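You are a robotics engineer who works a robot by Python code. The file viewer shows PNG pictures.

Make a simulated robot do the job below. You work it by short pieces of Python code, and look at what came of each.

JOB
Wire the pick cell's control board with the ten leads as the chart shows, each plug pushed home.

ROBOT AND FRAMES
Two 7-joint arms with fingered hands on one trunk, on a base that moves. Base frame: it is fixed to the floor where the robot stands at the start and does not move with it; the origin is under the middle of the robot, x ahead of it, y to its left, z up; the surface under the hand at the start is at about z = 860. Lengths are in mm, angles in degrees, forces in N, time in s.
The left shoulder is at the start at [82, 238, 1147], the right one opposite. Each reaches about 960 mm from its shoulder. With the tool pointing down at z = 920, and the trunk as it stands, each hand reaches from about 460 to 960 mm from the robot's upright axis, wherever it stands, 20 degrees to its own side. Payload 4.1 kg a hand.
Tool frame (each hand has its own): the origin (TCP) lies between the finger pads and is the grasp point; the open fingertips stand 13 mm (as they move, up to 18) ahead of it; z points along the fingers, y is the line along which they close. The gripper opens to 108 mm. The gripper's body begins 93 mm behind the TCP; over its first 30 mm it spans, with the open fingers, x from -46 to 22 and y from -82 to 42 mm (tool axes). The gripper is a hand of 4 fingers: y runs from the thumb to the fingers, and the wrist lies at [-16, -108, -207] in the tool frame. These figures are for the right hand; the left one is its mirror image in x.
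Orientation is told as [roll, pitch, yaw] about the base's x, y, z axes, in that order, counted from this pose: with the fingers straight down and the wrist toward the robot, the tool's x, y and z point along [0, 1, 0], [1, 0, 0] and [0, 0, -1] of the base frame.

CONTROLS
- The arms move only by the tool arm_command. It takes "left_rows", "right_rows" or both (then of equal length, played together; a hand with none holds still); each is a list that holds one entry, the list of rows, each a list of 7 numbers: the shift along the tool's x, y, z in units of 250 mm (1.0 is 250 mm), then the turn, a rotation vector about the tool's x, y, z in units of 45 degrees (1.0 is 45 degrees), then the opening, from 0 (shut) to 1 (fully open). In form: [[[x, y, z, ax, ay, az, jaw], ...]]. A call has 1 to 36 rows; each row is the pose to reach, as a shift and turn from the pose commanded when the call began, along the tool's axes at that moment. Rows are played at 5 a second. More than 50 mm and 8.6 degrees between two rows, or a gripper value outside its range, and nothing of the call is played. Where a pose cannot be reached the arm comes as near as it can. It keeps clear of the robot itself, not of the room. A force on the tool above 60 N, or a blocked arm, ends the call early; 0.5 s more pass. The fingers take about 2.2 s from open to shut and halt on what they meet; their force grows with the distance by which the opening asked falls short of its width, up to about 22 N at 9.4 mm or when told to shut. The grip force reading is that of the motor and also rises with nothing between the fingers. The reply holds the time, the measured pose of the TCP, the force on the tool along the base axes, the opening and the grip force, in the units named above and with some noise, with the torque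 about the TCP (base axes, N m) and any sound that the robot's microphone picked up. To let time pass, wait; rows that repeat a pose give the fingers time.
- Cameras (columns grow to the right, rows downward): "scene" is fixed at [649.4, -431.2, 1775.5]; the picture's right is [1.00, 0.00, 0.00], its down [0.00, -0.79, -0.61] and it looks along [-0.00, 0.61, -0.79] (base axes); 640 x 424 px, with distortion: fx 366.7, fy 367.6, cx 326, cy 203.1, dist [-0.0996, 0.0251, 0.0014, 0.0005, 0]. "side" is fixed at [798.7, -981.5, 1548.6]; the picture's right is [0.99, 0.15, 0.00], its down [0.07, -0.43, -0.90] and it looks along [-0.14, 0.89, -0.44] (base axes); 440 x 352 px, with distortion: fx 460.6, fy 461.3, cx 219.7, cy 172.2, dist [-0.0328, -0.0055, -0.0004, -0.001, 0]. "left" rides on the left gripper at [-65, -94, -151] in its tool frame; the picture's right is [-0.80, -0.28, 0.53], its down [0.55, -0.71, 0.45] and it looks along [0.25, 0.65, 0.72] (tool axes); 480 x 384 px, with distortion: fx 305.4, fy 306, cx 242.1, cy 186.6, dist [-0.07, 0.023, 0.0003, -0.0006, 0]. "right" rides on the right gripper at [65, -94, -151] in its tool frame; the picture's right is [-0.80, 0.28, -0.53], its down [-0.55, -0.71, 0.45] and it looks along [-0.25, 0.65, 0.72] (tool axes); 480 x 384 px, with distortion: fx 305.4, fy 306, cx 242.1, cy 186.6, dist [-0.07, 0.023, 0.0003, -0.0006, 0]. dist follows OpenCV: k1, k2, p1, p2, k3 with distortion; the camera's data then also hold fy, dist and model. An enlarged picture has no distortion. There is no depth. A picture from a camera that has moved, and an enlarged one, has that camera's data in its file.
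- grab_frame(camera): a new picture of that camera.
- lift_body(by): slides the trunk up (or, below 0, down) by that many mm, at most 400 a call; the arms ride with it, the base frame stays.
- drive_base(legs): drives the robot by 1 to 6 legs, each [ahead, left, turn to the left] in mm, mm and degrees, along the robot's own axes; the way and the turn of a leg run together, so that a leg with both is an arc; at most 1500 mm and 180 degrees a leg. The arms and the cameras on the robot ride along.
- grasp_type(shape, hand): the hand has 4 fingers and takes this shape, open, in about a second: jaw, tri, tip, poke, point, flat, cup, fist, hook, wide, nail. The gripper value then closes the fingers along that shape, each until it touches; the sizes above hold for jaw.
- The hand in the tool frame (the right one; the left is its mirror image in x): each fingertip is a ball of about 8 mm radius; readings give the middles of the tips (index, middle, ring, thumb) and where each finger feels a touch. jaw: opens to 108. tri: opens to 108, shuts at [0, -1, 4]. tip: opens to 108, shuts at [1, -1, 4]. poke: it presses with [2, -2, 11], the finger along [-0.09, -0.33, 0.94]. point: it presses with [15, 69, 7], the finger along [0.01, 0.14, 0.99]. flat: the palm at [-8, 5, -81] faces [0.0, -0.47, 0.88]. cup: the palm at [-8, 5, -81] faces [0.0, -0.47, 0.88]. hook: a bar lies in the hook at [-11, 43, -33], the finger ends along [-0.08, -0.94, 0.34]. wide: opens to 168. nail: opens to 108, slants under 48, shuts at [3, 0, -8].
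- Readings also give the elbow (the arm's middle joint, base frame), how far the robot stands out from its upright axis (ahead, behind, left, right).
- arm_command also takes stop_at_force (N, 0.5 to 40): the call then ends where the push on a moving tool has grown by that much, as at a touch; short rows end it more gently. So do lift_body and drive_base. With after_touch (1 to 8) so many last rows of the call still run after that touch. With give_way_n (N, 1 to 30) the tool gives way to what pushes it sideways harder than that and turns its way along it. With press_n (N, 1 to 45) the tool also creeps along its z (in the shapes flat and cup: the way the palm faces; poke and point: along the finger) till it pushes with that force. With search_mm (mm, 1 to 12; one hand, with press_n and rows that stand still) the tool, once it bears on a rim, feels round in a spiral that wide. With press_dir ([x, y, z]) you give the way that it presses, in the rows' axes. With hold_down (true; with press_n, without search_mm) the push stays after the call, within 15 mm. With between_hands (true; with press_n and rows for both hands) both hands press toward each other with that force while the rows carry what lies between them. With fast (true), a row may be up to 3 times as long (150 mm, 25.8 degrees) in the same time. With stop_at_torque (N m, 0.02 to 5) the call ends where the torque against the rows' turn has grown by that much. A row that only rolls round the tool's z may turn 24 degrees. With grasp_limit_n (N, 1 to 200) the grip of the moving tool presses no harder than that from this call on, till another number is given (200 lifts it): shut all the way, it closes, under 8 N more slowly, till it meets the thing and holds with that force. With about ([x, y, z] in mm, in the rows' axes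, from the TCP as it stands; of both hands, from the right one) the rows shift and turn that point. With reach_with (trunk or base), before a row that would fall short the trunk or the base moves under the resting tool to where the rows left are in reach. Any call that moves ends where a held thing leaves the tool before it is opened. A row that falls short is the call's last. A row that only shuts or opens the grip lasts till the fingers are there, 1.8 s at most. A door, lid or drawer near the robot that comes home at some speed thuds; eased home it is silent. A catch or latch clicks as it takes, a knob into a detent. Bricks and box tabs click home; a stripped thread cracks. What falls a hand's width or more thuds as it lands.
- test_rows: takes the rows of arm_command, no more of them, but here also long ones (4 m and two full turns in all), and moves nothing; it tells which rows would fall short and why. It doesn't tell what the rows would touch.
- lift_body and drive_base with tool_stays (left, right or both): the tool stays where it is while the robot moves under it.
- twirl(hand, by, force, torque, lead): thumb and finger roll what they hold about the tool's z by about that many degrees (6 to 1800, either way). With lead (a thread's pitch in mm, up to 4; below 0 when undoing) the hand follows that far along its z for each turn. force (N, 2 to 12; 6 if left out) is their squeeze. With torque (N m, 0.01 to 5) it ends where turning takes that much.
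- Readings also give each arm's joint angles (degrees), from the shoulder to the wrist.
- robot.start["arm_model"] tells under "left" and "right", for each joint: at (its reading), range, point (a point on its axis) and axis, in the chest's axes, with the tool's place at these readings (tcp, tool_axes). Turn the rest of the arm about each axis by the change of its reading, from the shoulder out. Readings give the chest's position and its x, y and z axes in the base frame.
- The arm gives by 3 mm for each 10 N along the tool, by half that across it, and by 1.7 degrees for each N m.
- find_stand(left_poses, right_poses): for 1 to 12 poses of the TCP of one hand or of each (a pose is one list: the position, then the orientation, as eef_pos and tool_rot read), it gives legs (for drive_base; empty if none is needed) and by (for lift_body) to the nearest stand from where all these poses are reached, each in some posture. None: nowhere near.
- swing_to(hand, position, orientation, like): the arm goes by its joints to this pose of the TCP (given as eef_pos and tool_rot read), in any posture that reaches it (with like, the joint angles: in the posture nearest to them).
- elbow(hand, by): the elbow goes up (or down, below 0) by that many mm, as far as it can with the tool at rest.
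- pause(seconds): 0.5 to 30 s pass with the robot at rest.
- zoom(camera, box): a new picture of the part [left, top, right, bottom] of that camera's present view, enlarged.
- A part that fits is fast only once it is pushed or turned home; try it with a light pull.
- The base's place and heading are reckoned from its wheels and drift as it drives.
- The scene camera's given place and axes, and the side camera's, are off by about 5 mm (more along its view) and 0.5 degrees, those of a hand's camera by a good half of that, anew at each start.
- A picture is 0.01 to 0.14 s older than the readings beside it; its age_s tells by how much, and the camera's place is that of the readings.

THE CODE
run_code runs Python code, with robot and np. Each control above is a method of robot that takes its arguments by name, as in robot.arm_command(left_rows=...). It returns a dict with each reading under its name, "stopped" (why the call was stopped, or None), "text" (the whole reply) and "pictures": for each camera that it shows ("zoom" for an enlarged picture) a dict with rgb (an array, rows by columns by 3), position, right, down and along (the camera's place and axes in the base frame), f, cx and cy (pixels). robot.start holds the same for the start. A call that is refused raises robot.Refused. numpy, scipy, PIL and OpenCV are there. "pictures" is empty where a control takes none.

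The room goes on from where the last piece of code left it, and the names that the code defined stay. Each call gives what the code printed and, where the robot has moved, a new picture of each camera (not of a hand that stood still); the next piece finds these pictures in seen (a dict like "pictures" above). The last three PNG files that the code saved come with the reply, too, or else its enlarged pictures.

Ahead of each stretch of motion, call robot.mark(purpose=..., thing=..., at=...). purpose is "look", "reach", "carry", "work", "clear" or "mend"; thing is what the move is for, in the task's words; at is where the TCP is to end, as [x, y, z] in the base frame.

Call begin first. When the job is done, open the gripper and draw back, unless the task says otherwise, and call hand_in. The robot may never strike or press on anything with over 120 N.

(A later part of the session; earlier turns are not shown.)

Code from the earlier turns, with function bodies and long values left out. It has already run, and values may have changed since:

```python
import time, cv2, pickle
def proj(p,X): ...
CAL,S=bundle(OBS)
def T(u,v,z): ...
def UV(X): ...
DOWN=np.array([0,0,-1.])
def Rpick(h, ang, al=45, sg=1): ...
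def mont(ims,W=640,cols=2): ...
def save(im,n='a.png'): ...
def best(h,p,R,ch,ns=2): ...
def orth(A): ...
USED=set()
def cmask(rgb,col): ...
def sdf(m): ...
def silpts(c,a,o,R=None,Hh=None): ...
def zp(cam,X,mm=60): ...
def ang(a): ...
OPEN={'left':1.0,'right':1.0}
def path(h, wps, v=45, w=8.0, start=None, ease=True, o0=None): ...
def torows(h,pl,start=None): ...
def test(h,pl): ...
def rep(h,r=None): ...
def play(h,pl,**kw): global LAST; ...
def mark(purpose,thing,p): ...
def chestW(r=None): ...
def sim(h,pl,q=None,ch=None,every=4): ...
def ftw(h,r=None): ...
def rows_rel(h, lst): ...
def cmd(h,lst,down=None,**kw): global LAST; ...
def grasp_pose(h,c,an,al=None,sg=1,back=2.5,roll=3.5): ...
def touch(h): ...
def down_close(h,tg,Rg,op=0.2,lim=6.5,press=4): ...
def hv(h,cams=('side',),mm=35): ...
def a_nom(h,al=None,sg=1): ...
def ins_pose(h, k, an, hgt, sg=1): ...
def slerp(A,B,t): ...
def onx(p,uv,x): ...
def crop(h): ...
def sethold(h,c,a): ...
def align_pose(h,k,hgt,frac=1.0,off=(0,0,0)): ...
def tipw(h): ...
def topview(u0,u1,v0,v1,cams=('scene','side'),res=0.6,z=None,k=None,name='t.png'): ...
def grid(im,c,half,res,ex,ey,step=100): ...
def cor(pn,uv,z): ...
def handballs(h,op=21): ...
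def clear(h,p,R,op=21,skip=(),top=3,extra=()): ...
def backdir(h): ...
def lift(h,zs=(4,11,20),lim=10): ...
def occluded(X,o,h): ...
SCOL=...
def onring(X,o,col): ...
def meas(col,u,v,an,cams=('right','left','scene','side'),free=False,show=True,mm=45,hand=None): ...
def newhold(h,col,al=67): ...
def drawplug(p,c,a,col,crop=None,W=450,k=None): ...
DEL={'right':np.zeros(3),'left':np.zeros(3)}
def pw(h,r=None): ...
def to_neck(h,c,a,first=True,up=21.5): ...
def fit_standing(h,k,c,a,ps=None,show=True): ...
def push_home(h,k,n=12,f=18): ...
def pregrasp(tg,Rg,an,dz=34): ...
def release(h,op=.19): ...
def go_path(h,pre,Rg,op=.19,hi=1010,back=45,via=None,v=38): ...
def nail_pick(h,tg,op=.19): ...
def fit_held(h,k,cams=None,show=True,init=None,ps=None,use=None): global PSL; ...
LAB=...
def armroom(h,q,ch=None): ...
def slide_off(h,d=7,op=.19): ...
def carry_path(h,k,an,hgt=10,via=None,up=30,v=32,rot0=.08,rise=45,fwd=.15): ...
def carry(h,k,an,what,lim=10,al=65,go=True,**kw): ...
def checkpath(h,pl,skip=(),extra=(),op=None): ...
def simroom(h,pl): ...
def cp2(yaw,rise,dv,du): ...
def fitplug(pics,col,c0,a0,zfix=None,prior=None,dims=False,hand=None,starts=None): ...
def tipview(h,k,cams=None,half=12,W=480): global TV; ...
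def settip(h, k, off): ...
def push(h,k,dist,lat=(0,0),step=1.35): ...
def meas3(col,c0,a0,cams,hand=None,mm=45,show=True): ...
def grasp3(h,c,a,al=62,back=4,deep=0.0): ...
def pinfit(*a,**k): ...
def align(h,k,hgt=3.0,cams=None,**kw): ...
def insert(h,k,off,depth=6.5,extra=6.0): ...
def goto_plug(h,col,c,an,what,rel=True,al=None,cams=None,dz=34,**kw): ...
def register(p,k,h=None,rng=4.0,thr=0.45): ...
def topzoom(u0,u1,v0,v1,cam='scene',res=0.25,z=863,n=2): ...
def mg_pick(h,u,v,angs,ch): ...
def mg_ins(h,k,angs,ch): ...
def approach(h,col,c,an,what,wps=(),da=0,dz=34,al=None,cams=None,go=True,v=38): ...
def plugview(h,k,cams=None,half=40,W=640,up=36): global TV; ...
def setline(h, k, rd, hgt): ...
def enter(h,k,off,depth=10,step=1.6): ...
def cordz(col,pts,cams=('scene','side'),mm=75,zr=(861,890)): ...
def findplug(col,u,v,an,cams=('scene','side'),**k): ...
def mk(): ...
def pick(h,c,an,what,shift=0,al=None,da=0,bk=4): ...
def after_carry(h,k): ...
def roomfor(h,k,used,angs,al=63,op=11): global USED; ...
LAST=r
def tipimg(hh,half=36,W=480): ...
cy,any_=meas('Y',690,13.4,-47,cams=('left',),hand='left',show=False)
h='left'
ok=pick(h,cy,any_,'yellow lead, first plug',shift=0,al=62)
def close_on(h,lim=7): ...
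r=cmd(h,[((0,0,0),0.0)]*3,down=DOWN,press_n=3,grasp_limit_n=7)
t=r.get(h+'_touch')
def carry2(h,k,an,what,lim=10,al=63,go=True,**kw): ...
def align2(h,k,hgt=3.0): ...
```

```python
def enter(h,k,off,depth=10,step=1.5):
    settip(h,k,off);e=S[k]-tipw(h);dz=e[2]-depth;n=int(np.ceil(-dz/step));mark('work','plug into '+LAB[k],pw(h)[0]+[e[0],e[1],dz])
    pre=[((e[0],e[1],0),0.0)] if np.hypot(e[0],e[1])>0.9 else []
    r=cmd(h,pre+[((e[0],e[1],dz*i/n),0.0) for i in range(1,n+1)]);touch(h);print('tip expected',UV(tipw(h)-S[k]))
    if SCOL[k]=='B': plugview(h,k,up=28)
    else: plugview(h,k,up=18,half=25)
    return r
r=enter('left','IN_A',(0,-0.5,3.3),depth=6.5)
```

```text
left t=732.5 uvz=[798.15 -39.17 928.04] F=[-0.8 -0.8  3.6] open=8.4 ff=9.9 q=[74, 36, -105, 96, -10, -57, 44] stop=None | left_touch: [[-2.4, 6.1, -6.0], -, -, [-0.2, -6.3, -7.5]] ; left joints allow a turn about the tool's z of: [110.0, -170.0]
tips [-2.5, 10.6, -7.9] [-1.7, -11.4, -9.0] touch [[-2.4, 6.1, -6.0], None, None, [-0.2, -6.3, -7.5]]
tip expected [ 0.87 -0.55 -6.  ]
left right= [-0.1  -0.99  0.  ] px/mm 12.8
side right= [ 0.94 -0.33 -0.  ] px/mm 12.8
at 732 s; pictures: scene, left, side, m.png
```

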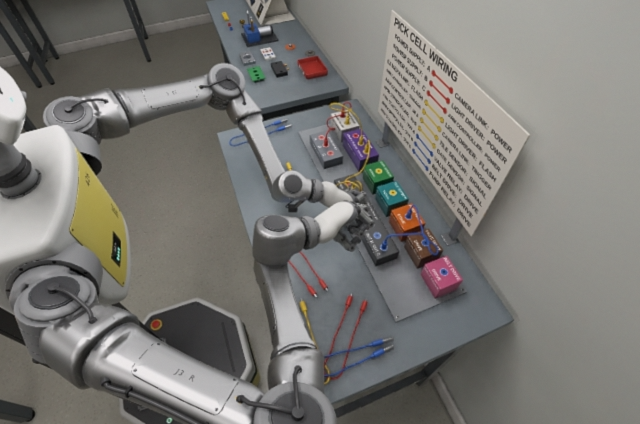

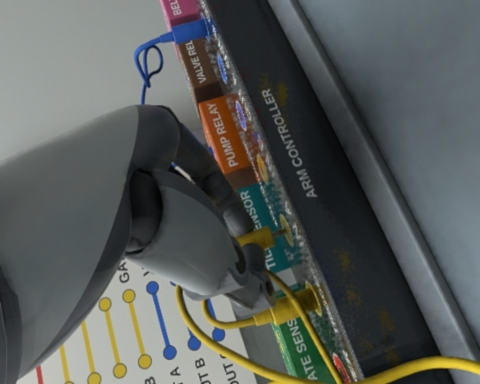

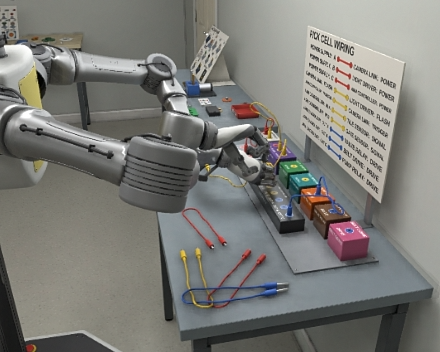

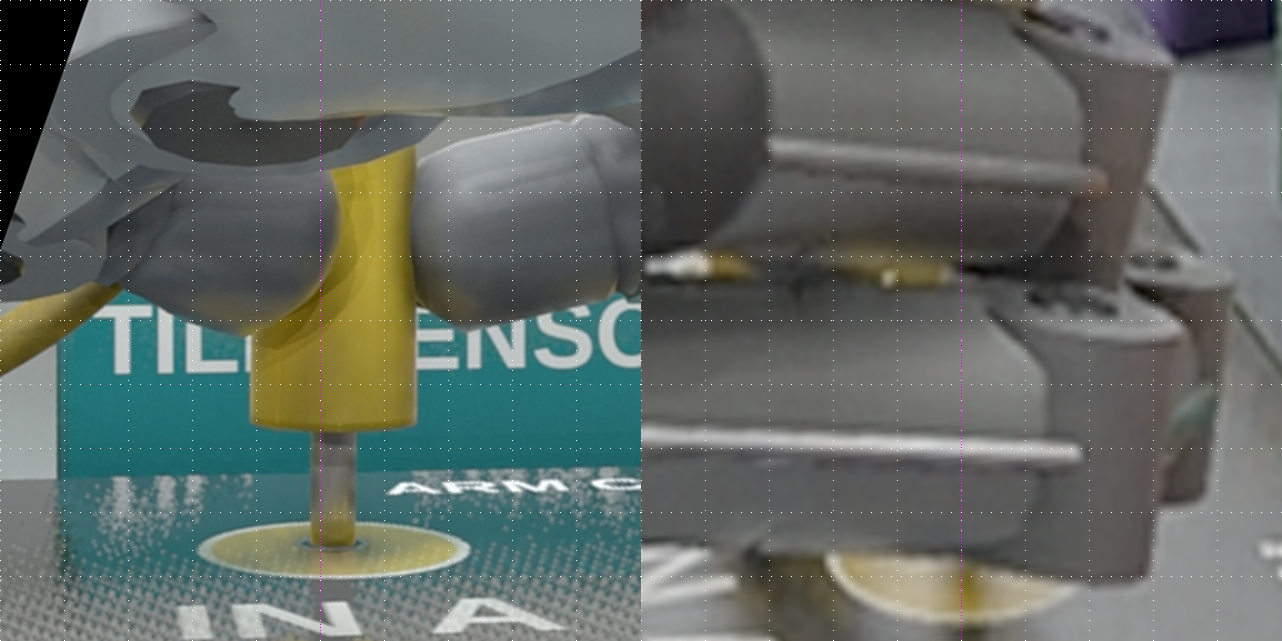

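```python
ok=push('left','IN_A',9+6,step=1.4);print(ok)
if ok: USED.add('IN_A')
ps=[zp(cm,T(797,-15,930),45) for cm in ('left','side','scene','right')]
save(mont([(255*(p['rgb']/255.)**.8).astype(np.uint8) for p in ps if p is not None],600,2),'a.png')
```

```text
room [(5.9, 'AC', 'idx0'), (9.4, 'AC_T', 'th1'), (12.9, 'AC_Tn', 'th1')]
left t=735.6 uvz=[796.93 -40.95 917.74] F=[-1.3  0.7 13. ] open=5.5 ff=21.7 q=[73, 36, -105, 94, -11, -57, 44] stop=None | left_touch: [[-2.2, 6.2, -5.1], -, -, [-0.8, -5.7, -6.3]] ; left joints allow a turn about the tool's z of: [120.0, -160.0] ; heard: snap
tips [-2.3, 10.1, -7.8] [-1.8, -10.0, -9.2] touch [[-2.2, 6.2, -5.1], None, None, [-0.8, -5.7, -6.3]]
left right= [-0.1  -0.99  0.  ] up= [ 0.14 -0.01  0.99] px/mm 12.5
side right= [ 0.94 -0.33 -0.  ] up= [0.15 0.43 0.89] px/mm 12.5
True
at 736 s; pictures: scene, left, side, m.png, a.png
```

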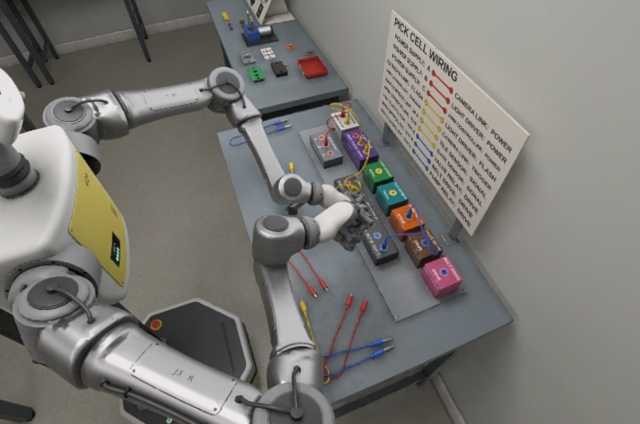

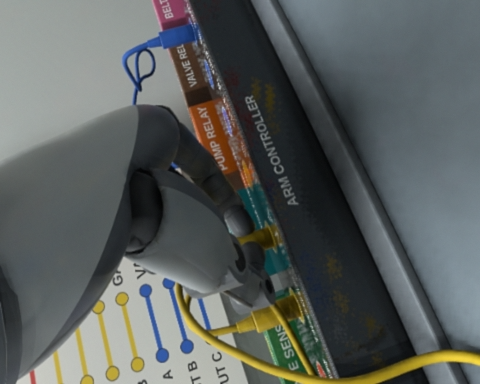

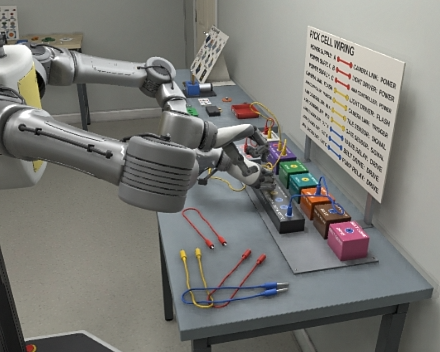

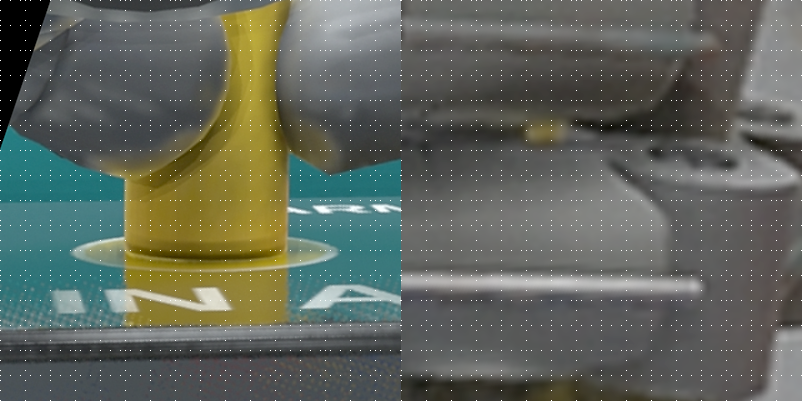

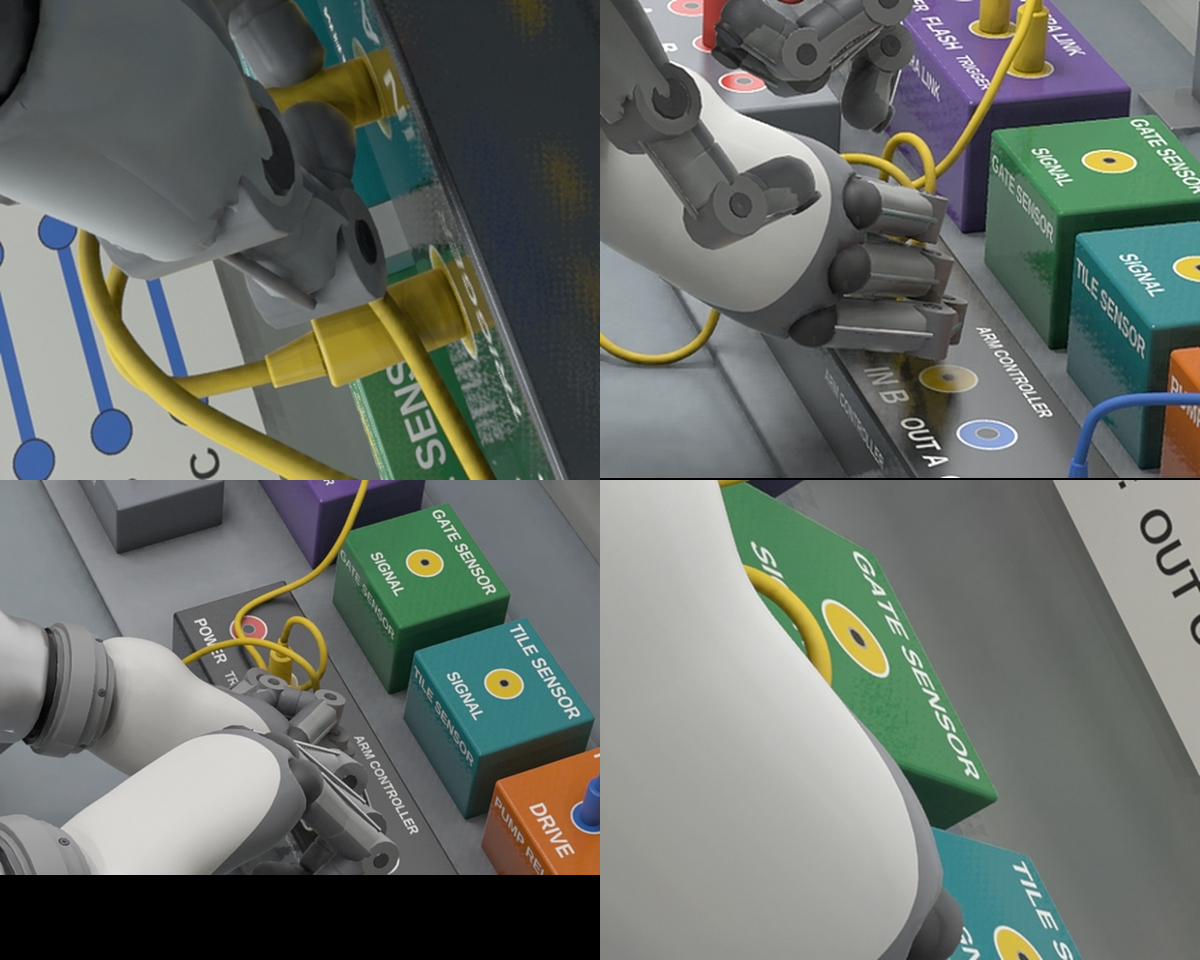

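```python
THUMB=pw('left')
topview(480,860,-100,330,cams=('scene','side'),res=0.65)
```

```text
at 736 s; pictures: t.png
```

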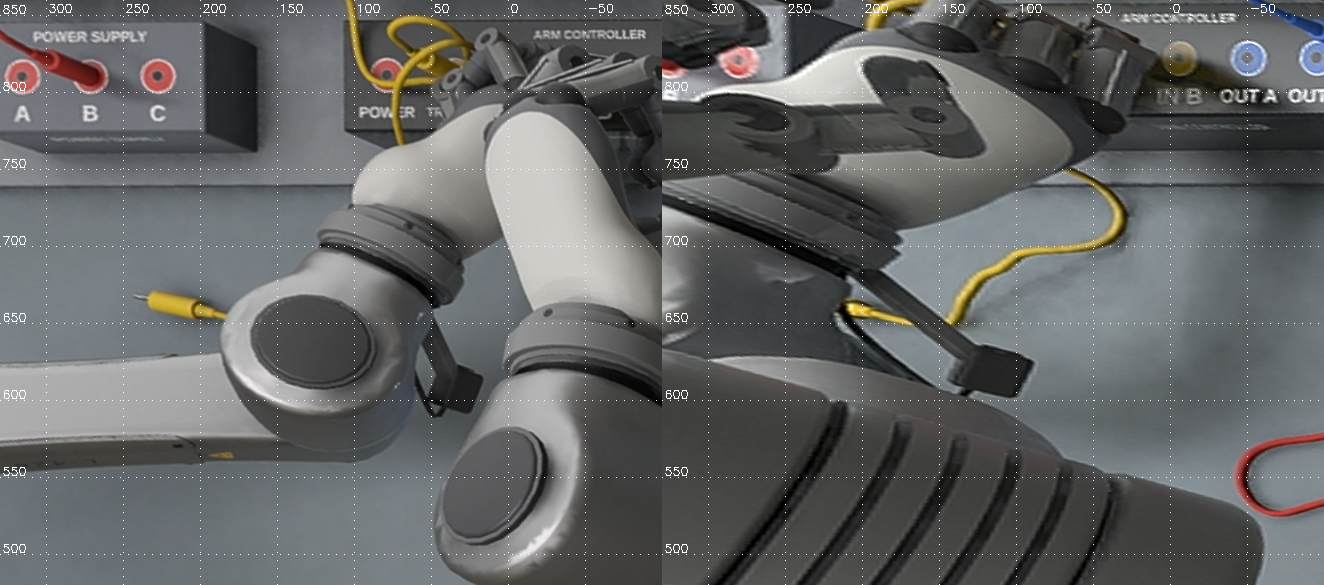

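```python
def play2(plL,plR,**kw):
    global LAST
    n=max(len(plL),len(plR));plL=plL+[plL[-1]]*(n-len(plL));plR=plR+[plR[-1]]*(n-len(plR))
    while plL:
        a,plL=plL[:36],plL[36:];b,plR=plR[:36],plR[36:]
        r=robot.arm_command(left_rows=[torows('left',a)],right_rows=[torows('right',b)],**kw);LAST=r;OPEN['left']=a[-1][2];OPEN['right']=b[-1][2]
        if r['stopped']: break
    rep('left');rep('right');return r
def hands_apart(plL,plR):
    n=max(len(plL),len(plR));plL=plL+[plL[-1]]*(n-len(plL));plR=plR+[plR[-1]]*(n-len(plR));out=[]
    _,CL,rl=handballs('left');_,CR,rr=handballs('right')
    for (p,R,o),(q,Q,o2) in zip(plL,plR):
        A=p+CL@R.T;B=q+CR@Q.T;out.append((np.linalg.norm(A[:,None]-B[None],axis=2)-rl[:,None]-rr[None]).min())
    print('hands apart',round(min(out)),int(np.argmin(out)));return min(out)
def still(h,n): p,R=pw(h);return [(p,R,OPEN[h])]*n
cy,any_=meas('Y',662,217,76,cams=('scene',),show=False)
release('left')
p0,Rs=pw('left');Rw=Rpick('left',-60,62)
plL=path('left',[(p0+backdir('left')*50+[0,0,25],Rs,.19),(T(690,-20,1040),slerp(Rs,Rw,.15),.19),(T(650,220,1130),slerp(Rs,Rw,.4),.19),(T(640,440,1130),slerp(Rs,Rw,.55),.19)],v=38,w=8,o0=.19)
tg,Rg=grasp_pose('right',cy,any_+6,roll=1.0,back=4);pre=pregrasp(tg,Rg,any_+6,34);q0,Qs=pw('right')
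plR=still('right',8)+path('right',[(T(650,0,1030),slerp(Qs,Rg,.6),.19),(pre+T(0,-15,32),slerp(Qs,Rg,.96),.19),(pre,Rg,.19)],v=34,w=8)
okL=checkpath('left',plL[1:]);aL=simroom('left',plL);okR=checkpath('right',plR);aR=simroom('right',plR);d=hands_apart(plL,plR)
if okL and okR and min(aL,aR)>15 and d>60:
    mark('reach','yellow lead, second plug',pre);r=play2(plL,plR)
    cy,any_=meas('Y',*UV(cy)[:2],any_,cams=('right','scene','side'),hand='right')
```

```text
plug [661.33 212.55 866.4 ] ang 77.7 az 0.00 {'scene': '42/52'}
left t=737.4 uvz=[798.2  -39.3  918.84] F=[-0.7  1.   0.4] open=21.5 ff=0.0 q=[74, 36, -106, 94, -10, -57, 45] stop=None | left joints allow a turn about the tool's z of: [120.0, -160.0]
rows 19 least room [((30.0, 'AC', 'idx0'), 0), ((61.2, 'IN_An', 'idx0'), 1)] | every row is in reach
arm room ((107, 'table'), 0, 41, 0) least margin 3 end q [  82  112 -103  122   28  -20   64]
rows 24 least room [((38.7, 'table', 'th1'), 23), ((47.9, 'table', 'th1'), 22)] | ['right hand would fall short: row 15, 16, 17, 18, 19, 20, 21, 22, 23, 24 (row 15: the arm would meet the other arm; short by 23.0 mm and 4.0 degrees; the last pose is in reach with the trunk moved by -150.0 mm; with reach_with the robot looks for a place from which the rows are in reach)', 'right fingertips at the last pose, as now bent (base frame): [[564.0, 412.0, 905.0], [550.0, 376.0, 940.0], [552.0, 356.0, 939.0], [530.0, 401.0, 907.0]]']
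arm room ((137, 'table'), 23, 26, 0) least margin 13 end q [ 63   3 -78  83  18 -70 116]
hands apart 81 2
at 737 s; pictures: scene, left, side, 1237_zoom.png
```

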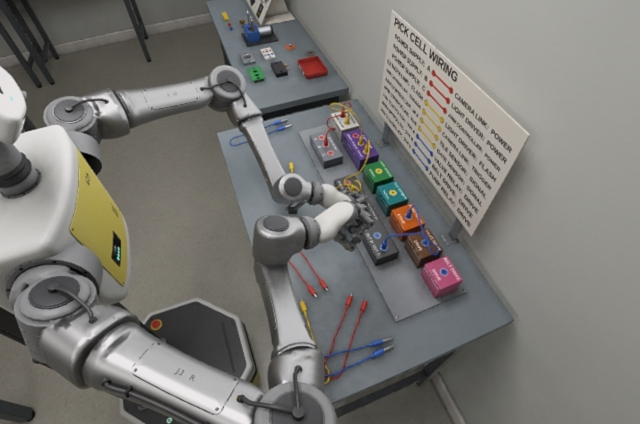

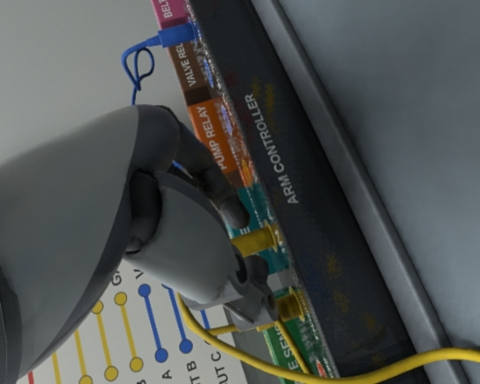

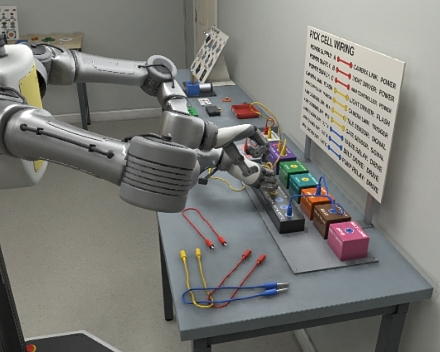

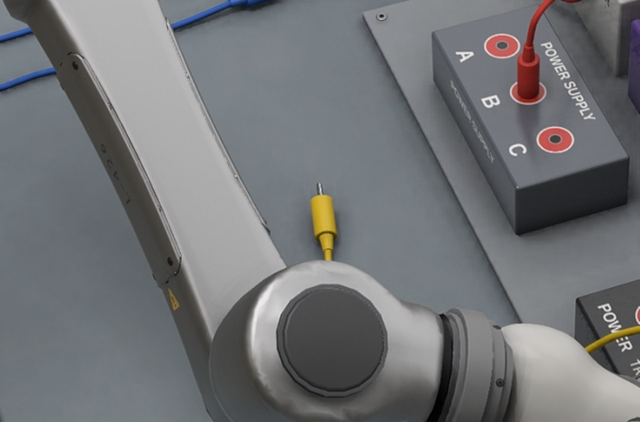

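```python
def test2(plL,plR):
    n=max(len(plL),len(plR));plL=plL+[plL[-1]]*(n-len(plL));plR=plR+[plR[-1]]*(n-len(plR))
    ii=[int(round(i)) for i in np.linspace(0,n-1,min(36,n))]
    t=robot.test_rows(left_rows=[torows('left',[plL[i] for i in ii])],right_rows=[torows('right',[plR[i] for i in ii])])['text'].split('\n')
    print([x for x in t if 'fingertips' not in x]);return t[0].startswith('every')
plL=path('left',[(p0+backdir('left')*50+[0,0,25],Rs,.19),(T(700,-20,1040),slerp(Rs,Rw,.1),.19),(T(700,220,1110),slerp(Rs,Rw,.35),.19),(T(700,450,1100),slerp(Rs,Rw,.6),.19)],v=38,w=8,o0=.19)
okL=checkpath('left',plL[1:]);aL=simroom('left',plL);d=hands_apart(plL,plR);ok=test2(plL,plR)
if okL and ok and aL>15 and d>60:
    mark('reach','yellow lead, second plug',pre);r=play2(plL,plR)
    cy,any_=meas('Y',*UV(cy)[:2],any_,cams=('right','scene','side'),hand='right')
```

```text
rows 18 least room [((31.8, 'AC', 'idx0'), 0), ((63.3, 'IN_An', 'idx0'), 1)] | every row is in reach
arm room ((107, 'table'), 0, 41, 0) least margin 10 end q [ 66 102 -87 111  33 -20  66]
hands apart 82 2
['every row is in reach']
left t=743.4 uvz=[ 697.87  449.87 1099.8 ] F=[-0.5 -0.2 -0.2] open=21.7 ff=0.1 q=[65, 103, -85, 112, 34, -21, 65] stop=None | left joints allow a turn about the tool's z of: [10.0, -140.0] ; right joints allow a turn about the tool's z of: [60.0, -140.0]
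right t=743.4 uvz=[657.61 187.38 896.9 ] F=[0.9 0.  0.4] open=20.5 ff=0.1 q=[62, 3, -78, 84, 17, -71, 116] stop=None | left joints allow a turn about the tool's z of: [10.0, -140.0] ; right joints allow a turn about the tool's z of: [60.0, -140.0]
plug [661.56 212.03 866.45] ang 75.4 az 0.00 {'right': '44/44', 'side': '22/48'}
at 743 s; pictures: scene, right, left, side, m.png
```

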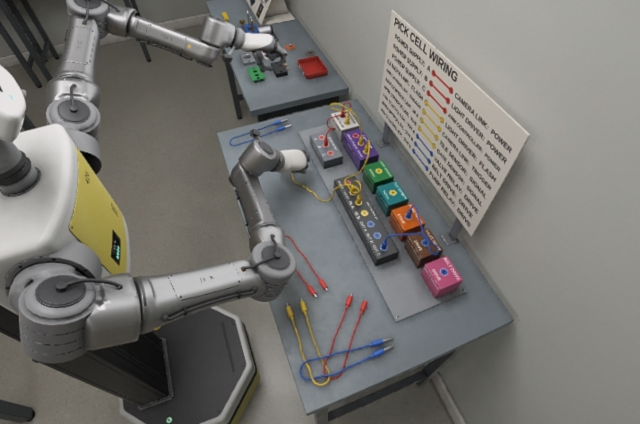

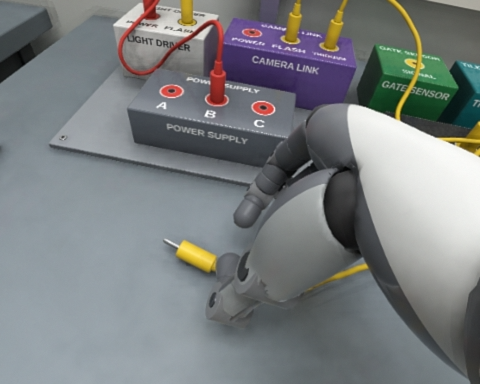

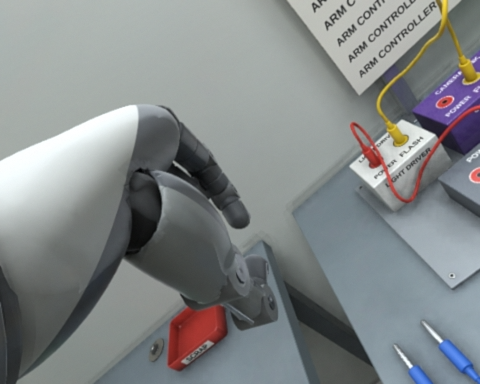

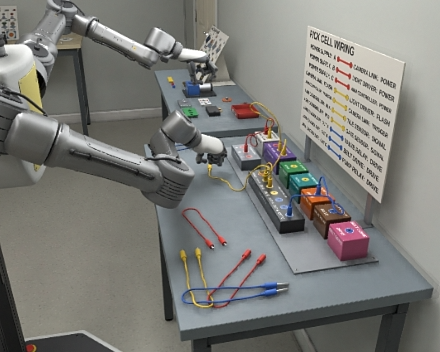

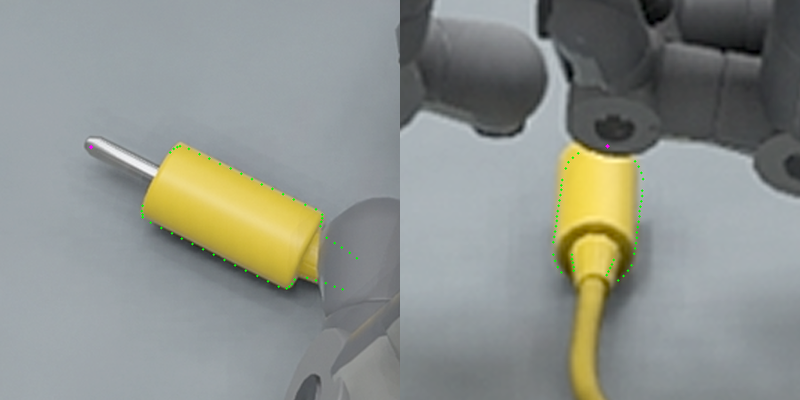

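```python
ps=[zp(cm,T(797,5,930),50) for cm in ('scene','side')];nm,C,rad=handballs('left',5.5);Xs=THUMB[0]+C@THUMB[1].T;ims=[]
for p in ps:
    im=(255*(p['rgb']/255.)**.8).astype(np.uint8).copy()
    for n_,X,r_ in zip(nm,Xs,rad):
        if n_ in('th0','th1'):
            x,y=proj(p,X);cv2.circle(im,(int(x),int(y)),int(r_*p['f']/np.linalg.norm(X-p['position'])),(255,0,255),1)
    ims.append(im)
save(mont(ims,700,2),'a.png')
```

```text
at 743 s; pictures: a.png
```

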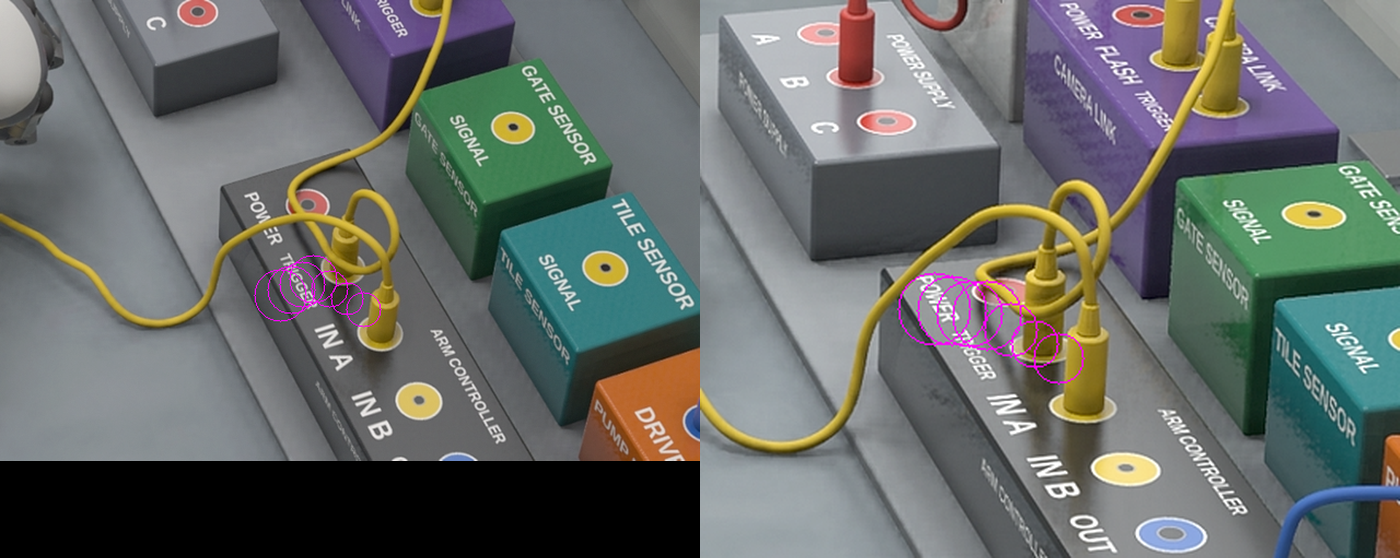

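```python
h='right'
for a in (-15,0,8,15,25):
    newhold(h,'Y',63);p,R=ins_pose(h,'TILE',a,-14);print(a,clear(h,p,R,op=11,top=4),round(best(h,p,R,chestW())[0]))
ok=pick(h,cy,any_,'yellow lead, second plug',shift=0,al=62,da=3);print(ok);hv(h)
```

```text
-15 [(8.3, 'TILE', 'th0'), (21.5, 'IN_An', 'palmA0'), (22.0, 'GATE', 'idx2'), (27.6, 'AC_Tn', 'palmA0')] 47
0 [(8.3, 'TILE', 'th0'), (20.4, 'IN_An', 'palmA0'), (25.5, 'AC', 'cam0'), (25.6, 'GATE', 'idx2')] 49
8 [(8.3, 'TILE', 'th0'), (19.0, 'AC', 'cam0'), (20.7, 'IN_An', 'palmA0'), (29.0, 'GATE', 'idx1')] 50
15 [(8.3, 'TILE', 'th0'), (10.0, 'OUT_Cn', 'cam0'), (10.2, 'OUT_C', 'cam0'), (17.5, 'AC', 'cam0')] 52
25 [(-14.0, 'OUT_Cn', 'cam0'), (-8.5, 'OUT_C', 'cam0'), (8.3, 'TILE', 'th0'), (17.5, 'AC', 'cam0')] 47
room [(4.7, 'table', 'th1'), (39.7, 'plate', 'idx1'), (49.2, 'PS', 'idx2')]
path room (7.7, 'table', 'th1')
right t=744.6 uvz=[663.01 208.44 866.  ] F=[-1.  -0.3  0.1] open=20.5 ff=0.1 q=[64, -2, -82, 75, 18, -69, 123] stop=None | right joints allow a turn about the tool's z of: [40.0, -130.0]
err [-1.81  1.83 -2.95]
right t=745.8 uvz=[661.91 211.44 861.9 ] F=[1.8 0.9 3.9] open=20.9 ff=0.0 q=[64, -2, -83, 74, 17, -68, 123] stop=None | left_mean force: [-0.04, -0.18, 0.01] ; right_mean force: [0.12, -0.41, 3.06] ; right_touch: [[-2.6, 13.7, -0.4], -, -, [-5.4, -12.6, -0.8]] ; right joints allow a turn about the tool's z of: [40.0, -130.0]
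tips [2.0, 18.2, -7.5] [0.9, -18.4, -9.4] touch [[-2.6, 13.7, -0.4], None, None, [-5.4, -12.6, -0.8]]
err [-0.71 -1.16  1.15]
right t=747.1 uvz=[661.02 210.81 860.1 ] F=[-0.3  0.4  1.3] open=10.6 ff=3.5 q=[64, -2, -83, 74, 17, -68, 123] stop=None | left_mean force: [-0.02, 0.05, 0.11] ; right_mean force: [0.11, 0.06, 2.49] ; right_touch: [[0.9, 6.6, -5.7], -, -, [-0.4, -6.3, -7.2]] ; right joints allow a turn about the tool's z of: [40.0, -130.0]
tips [2.8, 12.8, -7.9] [1.8, -12.5, -8.6] touch [[0.9, 6.6, -5.7], None, None, [-0.4, -6.3, -7.2]]
True
at 747 s; pictures: scene, right, side, h.png
```

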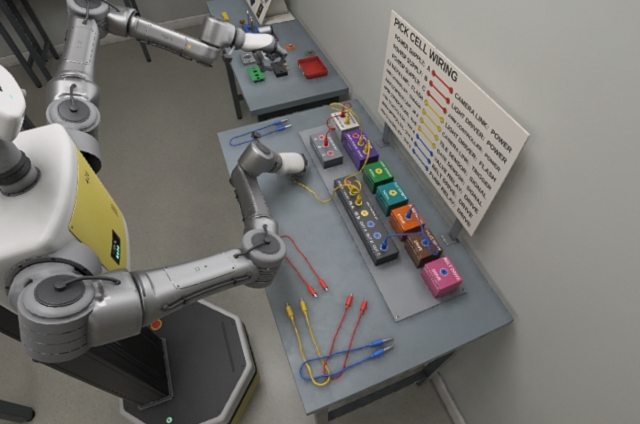

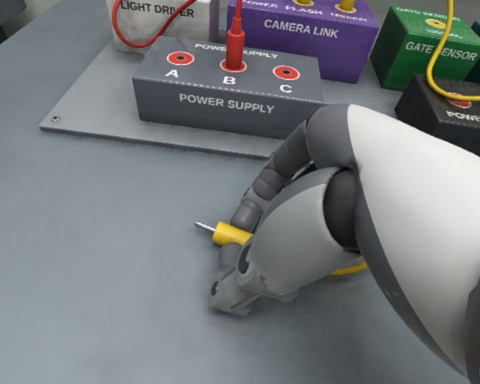

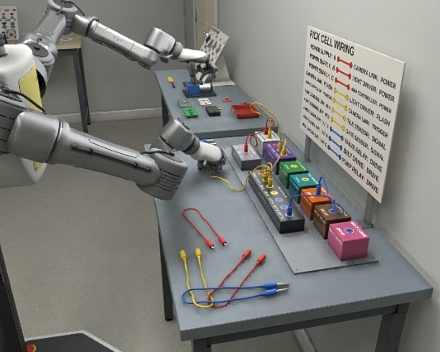

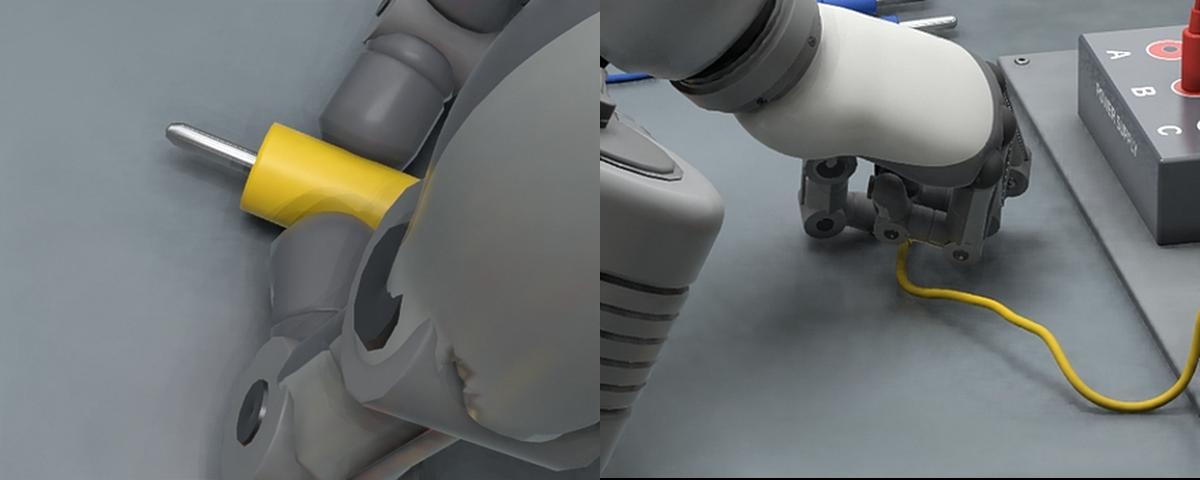

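```python
carry2(h,'TILE',3,'yellow lead',via=(765,75),up=75,v=28,fwd=.08,rise=60,lim=12)
```

```text
rows 20 least room [((25.1, 'table', 'th1'), 0), ((32.3, 'TILE', 'th0'), 19)] | every row is in reach
arm room ((92, 'AC'), 21, 51, 0) least margin 21 end q [ 63  28 -73  57 -46   3  50]
right t=752.8 uvz=[903.15 -54.58 966.3 ] F=[ 1.1 -0.2 -0.3] open=7.7 ff=5.0 q=[64, 29, -75, 59, -46, 1, 52] stop=None | right_touch: [[1.9, 7.8, -7.3], -, -, [1.6, -6.6, -6.3]] ; right joints allow a turn about the tool's z of: [50.0, -270.0]
tips [2.2, 11.9, -6.2] [1.8, -12.5, -8.6] touch [[1.9, 7.8, -7.3], None, None, [1.6, -6.6, -6.3]]
reg [0.15 0.21 1.01] 0.024405363590006158
tip expected [-0.3  -0.47 12.29]
right right= [ 0.54 -0.84  0.  ] px/mm 10.0
side right= [ 0.91 -0.41  0.  ] px/mm 10.0
at 753 s; pictures: scene, right, side, m.png
```

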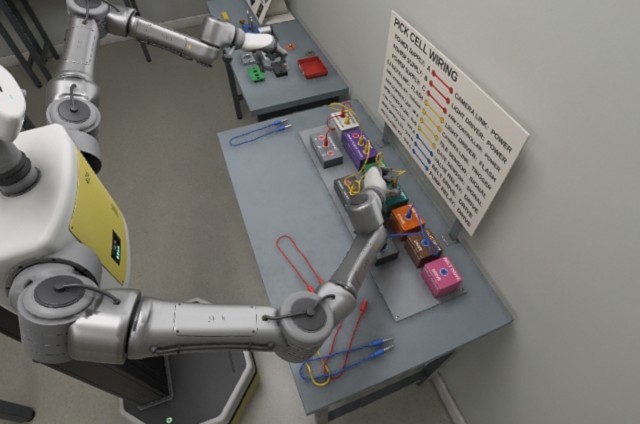

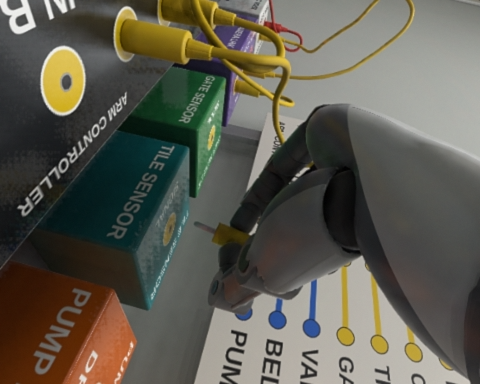

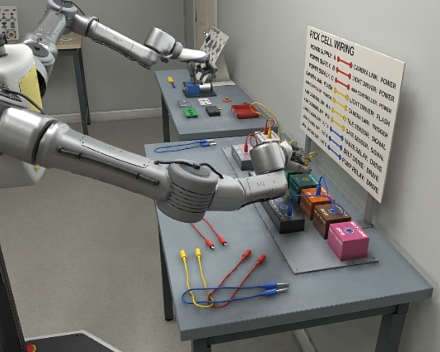

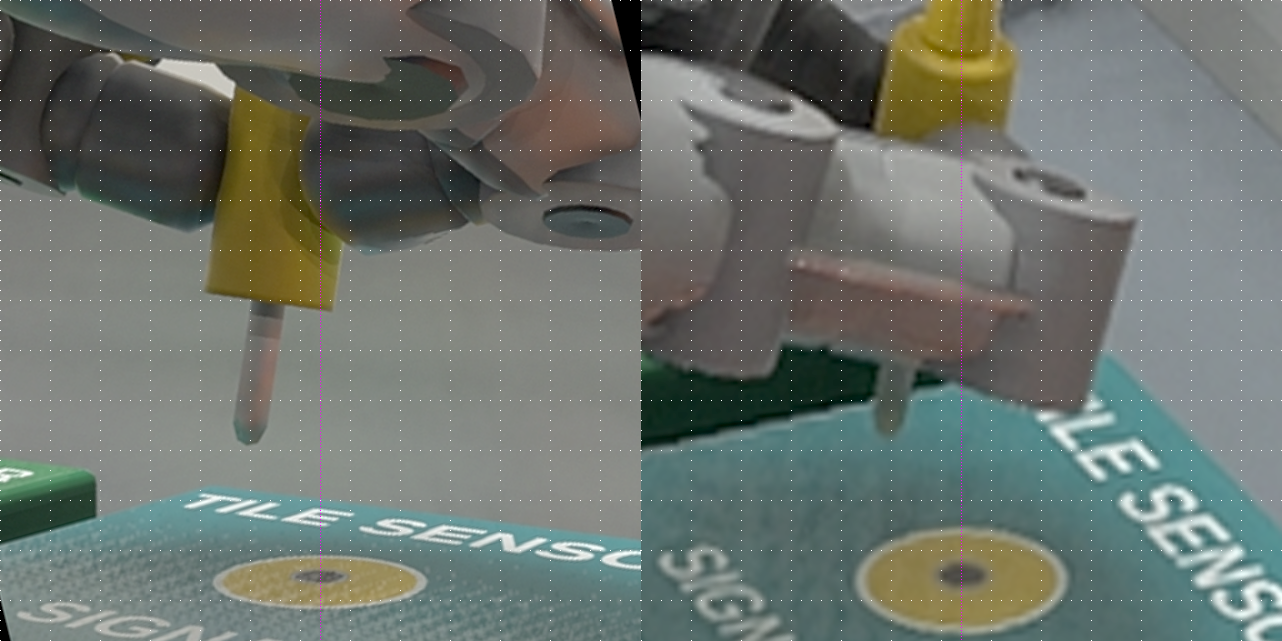

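```python
setline('right','TILE',{'right':(-7.3,-8.6),'side':(-7.4,-9.6)},13.3)
align2('right','TILE',2.8)
```

```text
tip [-5.94  4.85 13.3 ] tilt [-8.33  4.79] held [ 3.6   1.88 -4.08] [0.95 0.01 0.33]
room [(21.2, 'IN_An', 'palmA0'), (23.7, 'AC', 'cam0')]
right t=754.3 uvz=[904.53 -57.3  957.81] F=[ 0.3 -0.3 -0.2] open=9.2 ff=5.7 q=[59, 27, -69, 59, -52, -1, 43] stop=None | right_touch: [[2.5, 7.0, -7.9], -, -, [1.0, -6.7, -7.8]] ; right joints allow a turn about the tool's z of: [40.0, -260.0]
tips [2.8, 12.0, -7.8] [1.8, -12.5, -8.6] touch [[2.5, 7.0, -7.9], None, None, [1.0, -6.7, -7.8]]
reg [ 0.2  -0.16  0.65] 0.08003826322637002
tip expected [-0.39 -0.97  2.13]
right right= [ 0.56 -0.83  0.  ] px/mm 12.8
side right= [ 0.91 -0.41  0.  ] px/mm 12.8
at 754 s; pictures: scene, right, side, m.png
```

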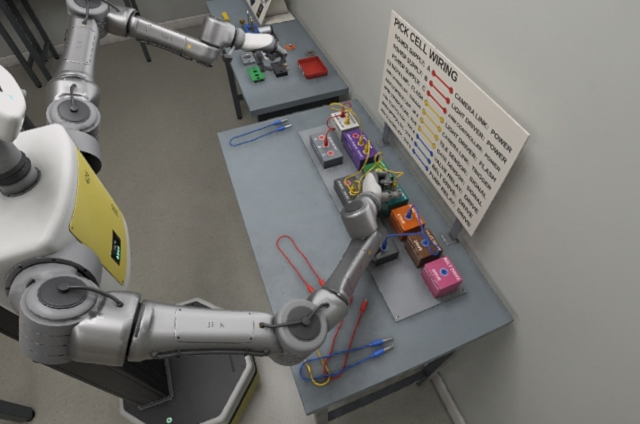

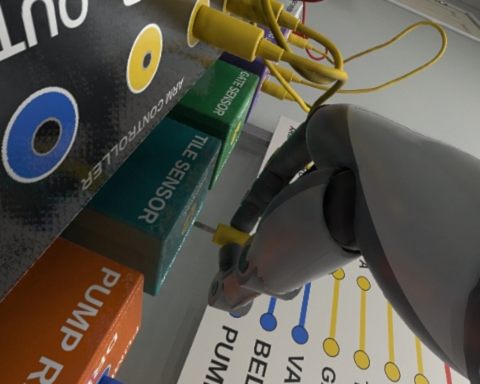

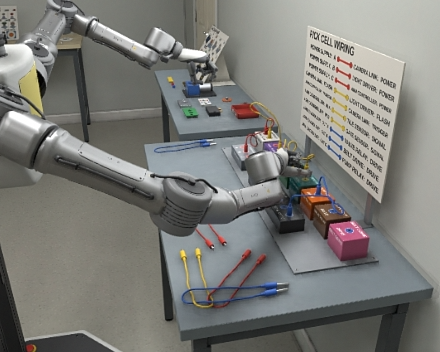

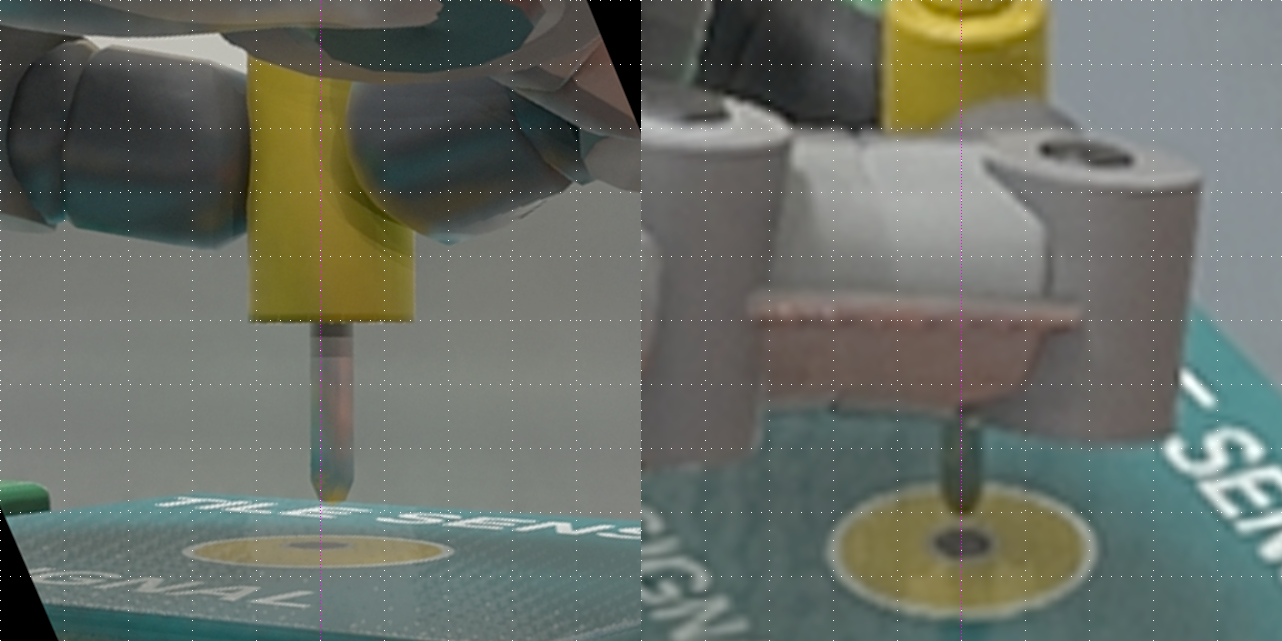

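```python
r=enter('right','TILE',(-0.95,-1.9,3.3),depth=6.5)
```

```text
right t=756.4 uvz=[904.39 -55.43 949.82] F=[-0.2 -0.3  4.2] open=8.6 ff=10.9 q=[58, 25, -66, 57, -53, 0, 40] stop=None | right_touch: [[2.1, 7.2, -7.9], -, -, [2.5, -6.0, -7.8]] ; right joints allow a turn about the tool's z of: [40.0, -260.0]
tips [3.4, 10.2, -8.2] [1.8, -12.5, -8.6] touch [[2.1, 7.2, -7.9], None, None, [2.5, -6.0, -7.8]]
tip expected [-0.59  1.28 -5.5 ]
right right= [ 0.56 -0.83  0.  ] px/mm 12.8
side right= [ 0.91 -0.41  0.  ] px/mm 12.8
at 756 s; pictures: scene, right, side, m.png
```

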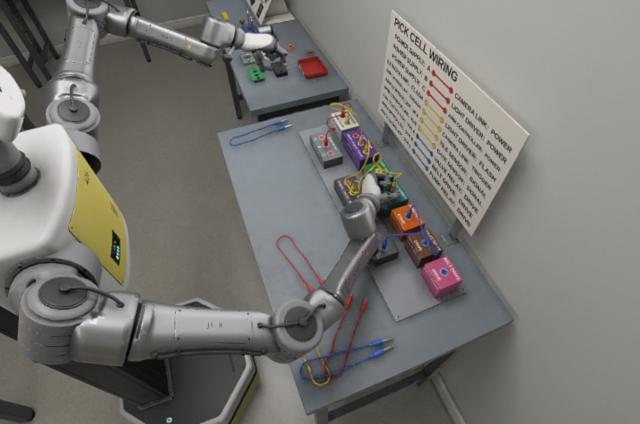

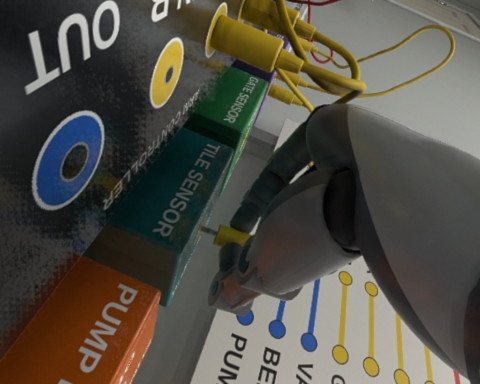

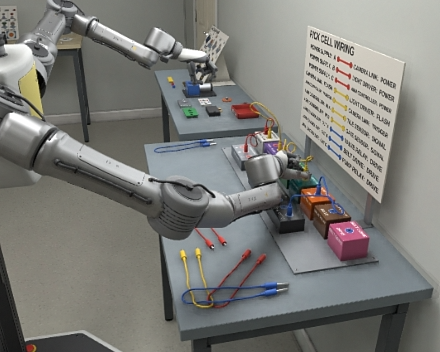

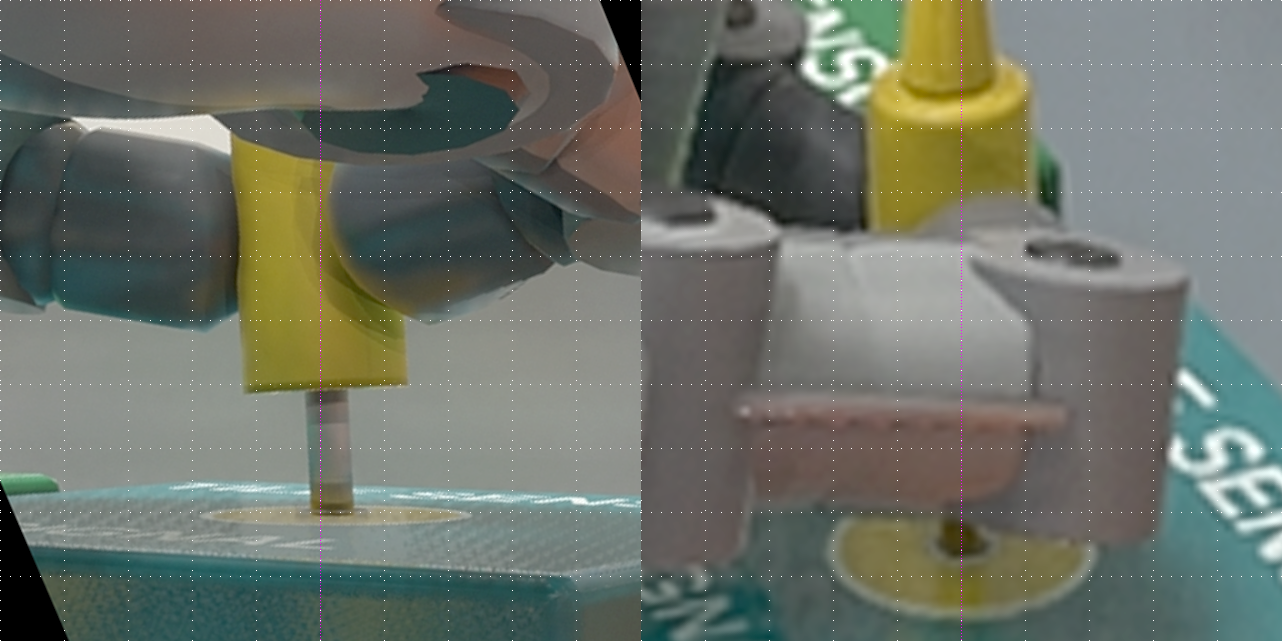

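```python
ok=push('right','TILE',9.8+6,lat=(0.7,-1.0),step=1.4);print(ok)
if ok: USED.add('TILE')
ps=[zp(cm,T(850,-20,960),100) for cm in ('side','scene')]
save(mont([(255*(p['rgb']/255.)**.8).astype(np.uint8) for p in ps if p is not None],600,2),'a.png')
```

```text
room [(2.9, 'IN_An', 'palmA0'), (6.1, 'TILE', 'idx1'), (7.6, 'AC', 'cam0')]
right t=759.7 uvz=[904.2  -56.75 940.22] F=[-0.5  0.2 13.4] open=8.7 ff=21.8 q=[55, 22, -61, 55, -54, 2, 36] stop=None | right_touch: [[3.9, 6.7, -8.2], -, -, [2.5, -4.7, -9.4]] ; right joints allow a turn about the tool's z of: [40.0, -250.0] ; heard: snap
tips [2.9, 10.9, -8.8] [1.6, -11.2, -10.5] touch [[3.9, 6.7, -8.2], None, None, [2.5, -4.7, -9.4]]
right right= [ 0.56 -0.83  0.  ] up= [0.02 0.02 1.  ] px/mm 12.5
side right= [ 0.91 -0.41  0.  ] up= [0.18 0.4  0.9 ] px/mm 12.5
True
at 760 s; pictures: scene, right, side, m.png, a.png
```

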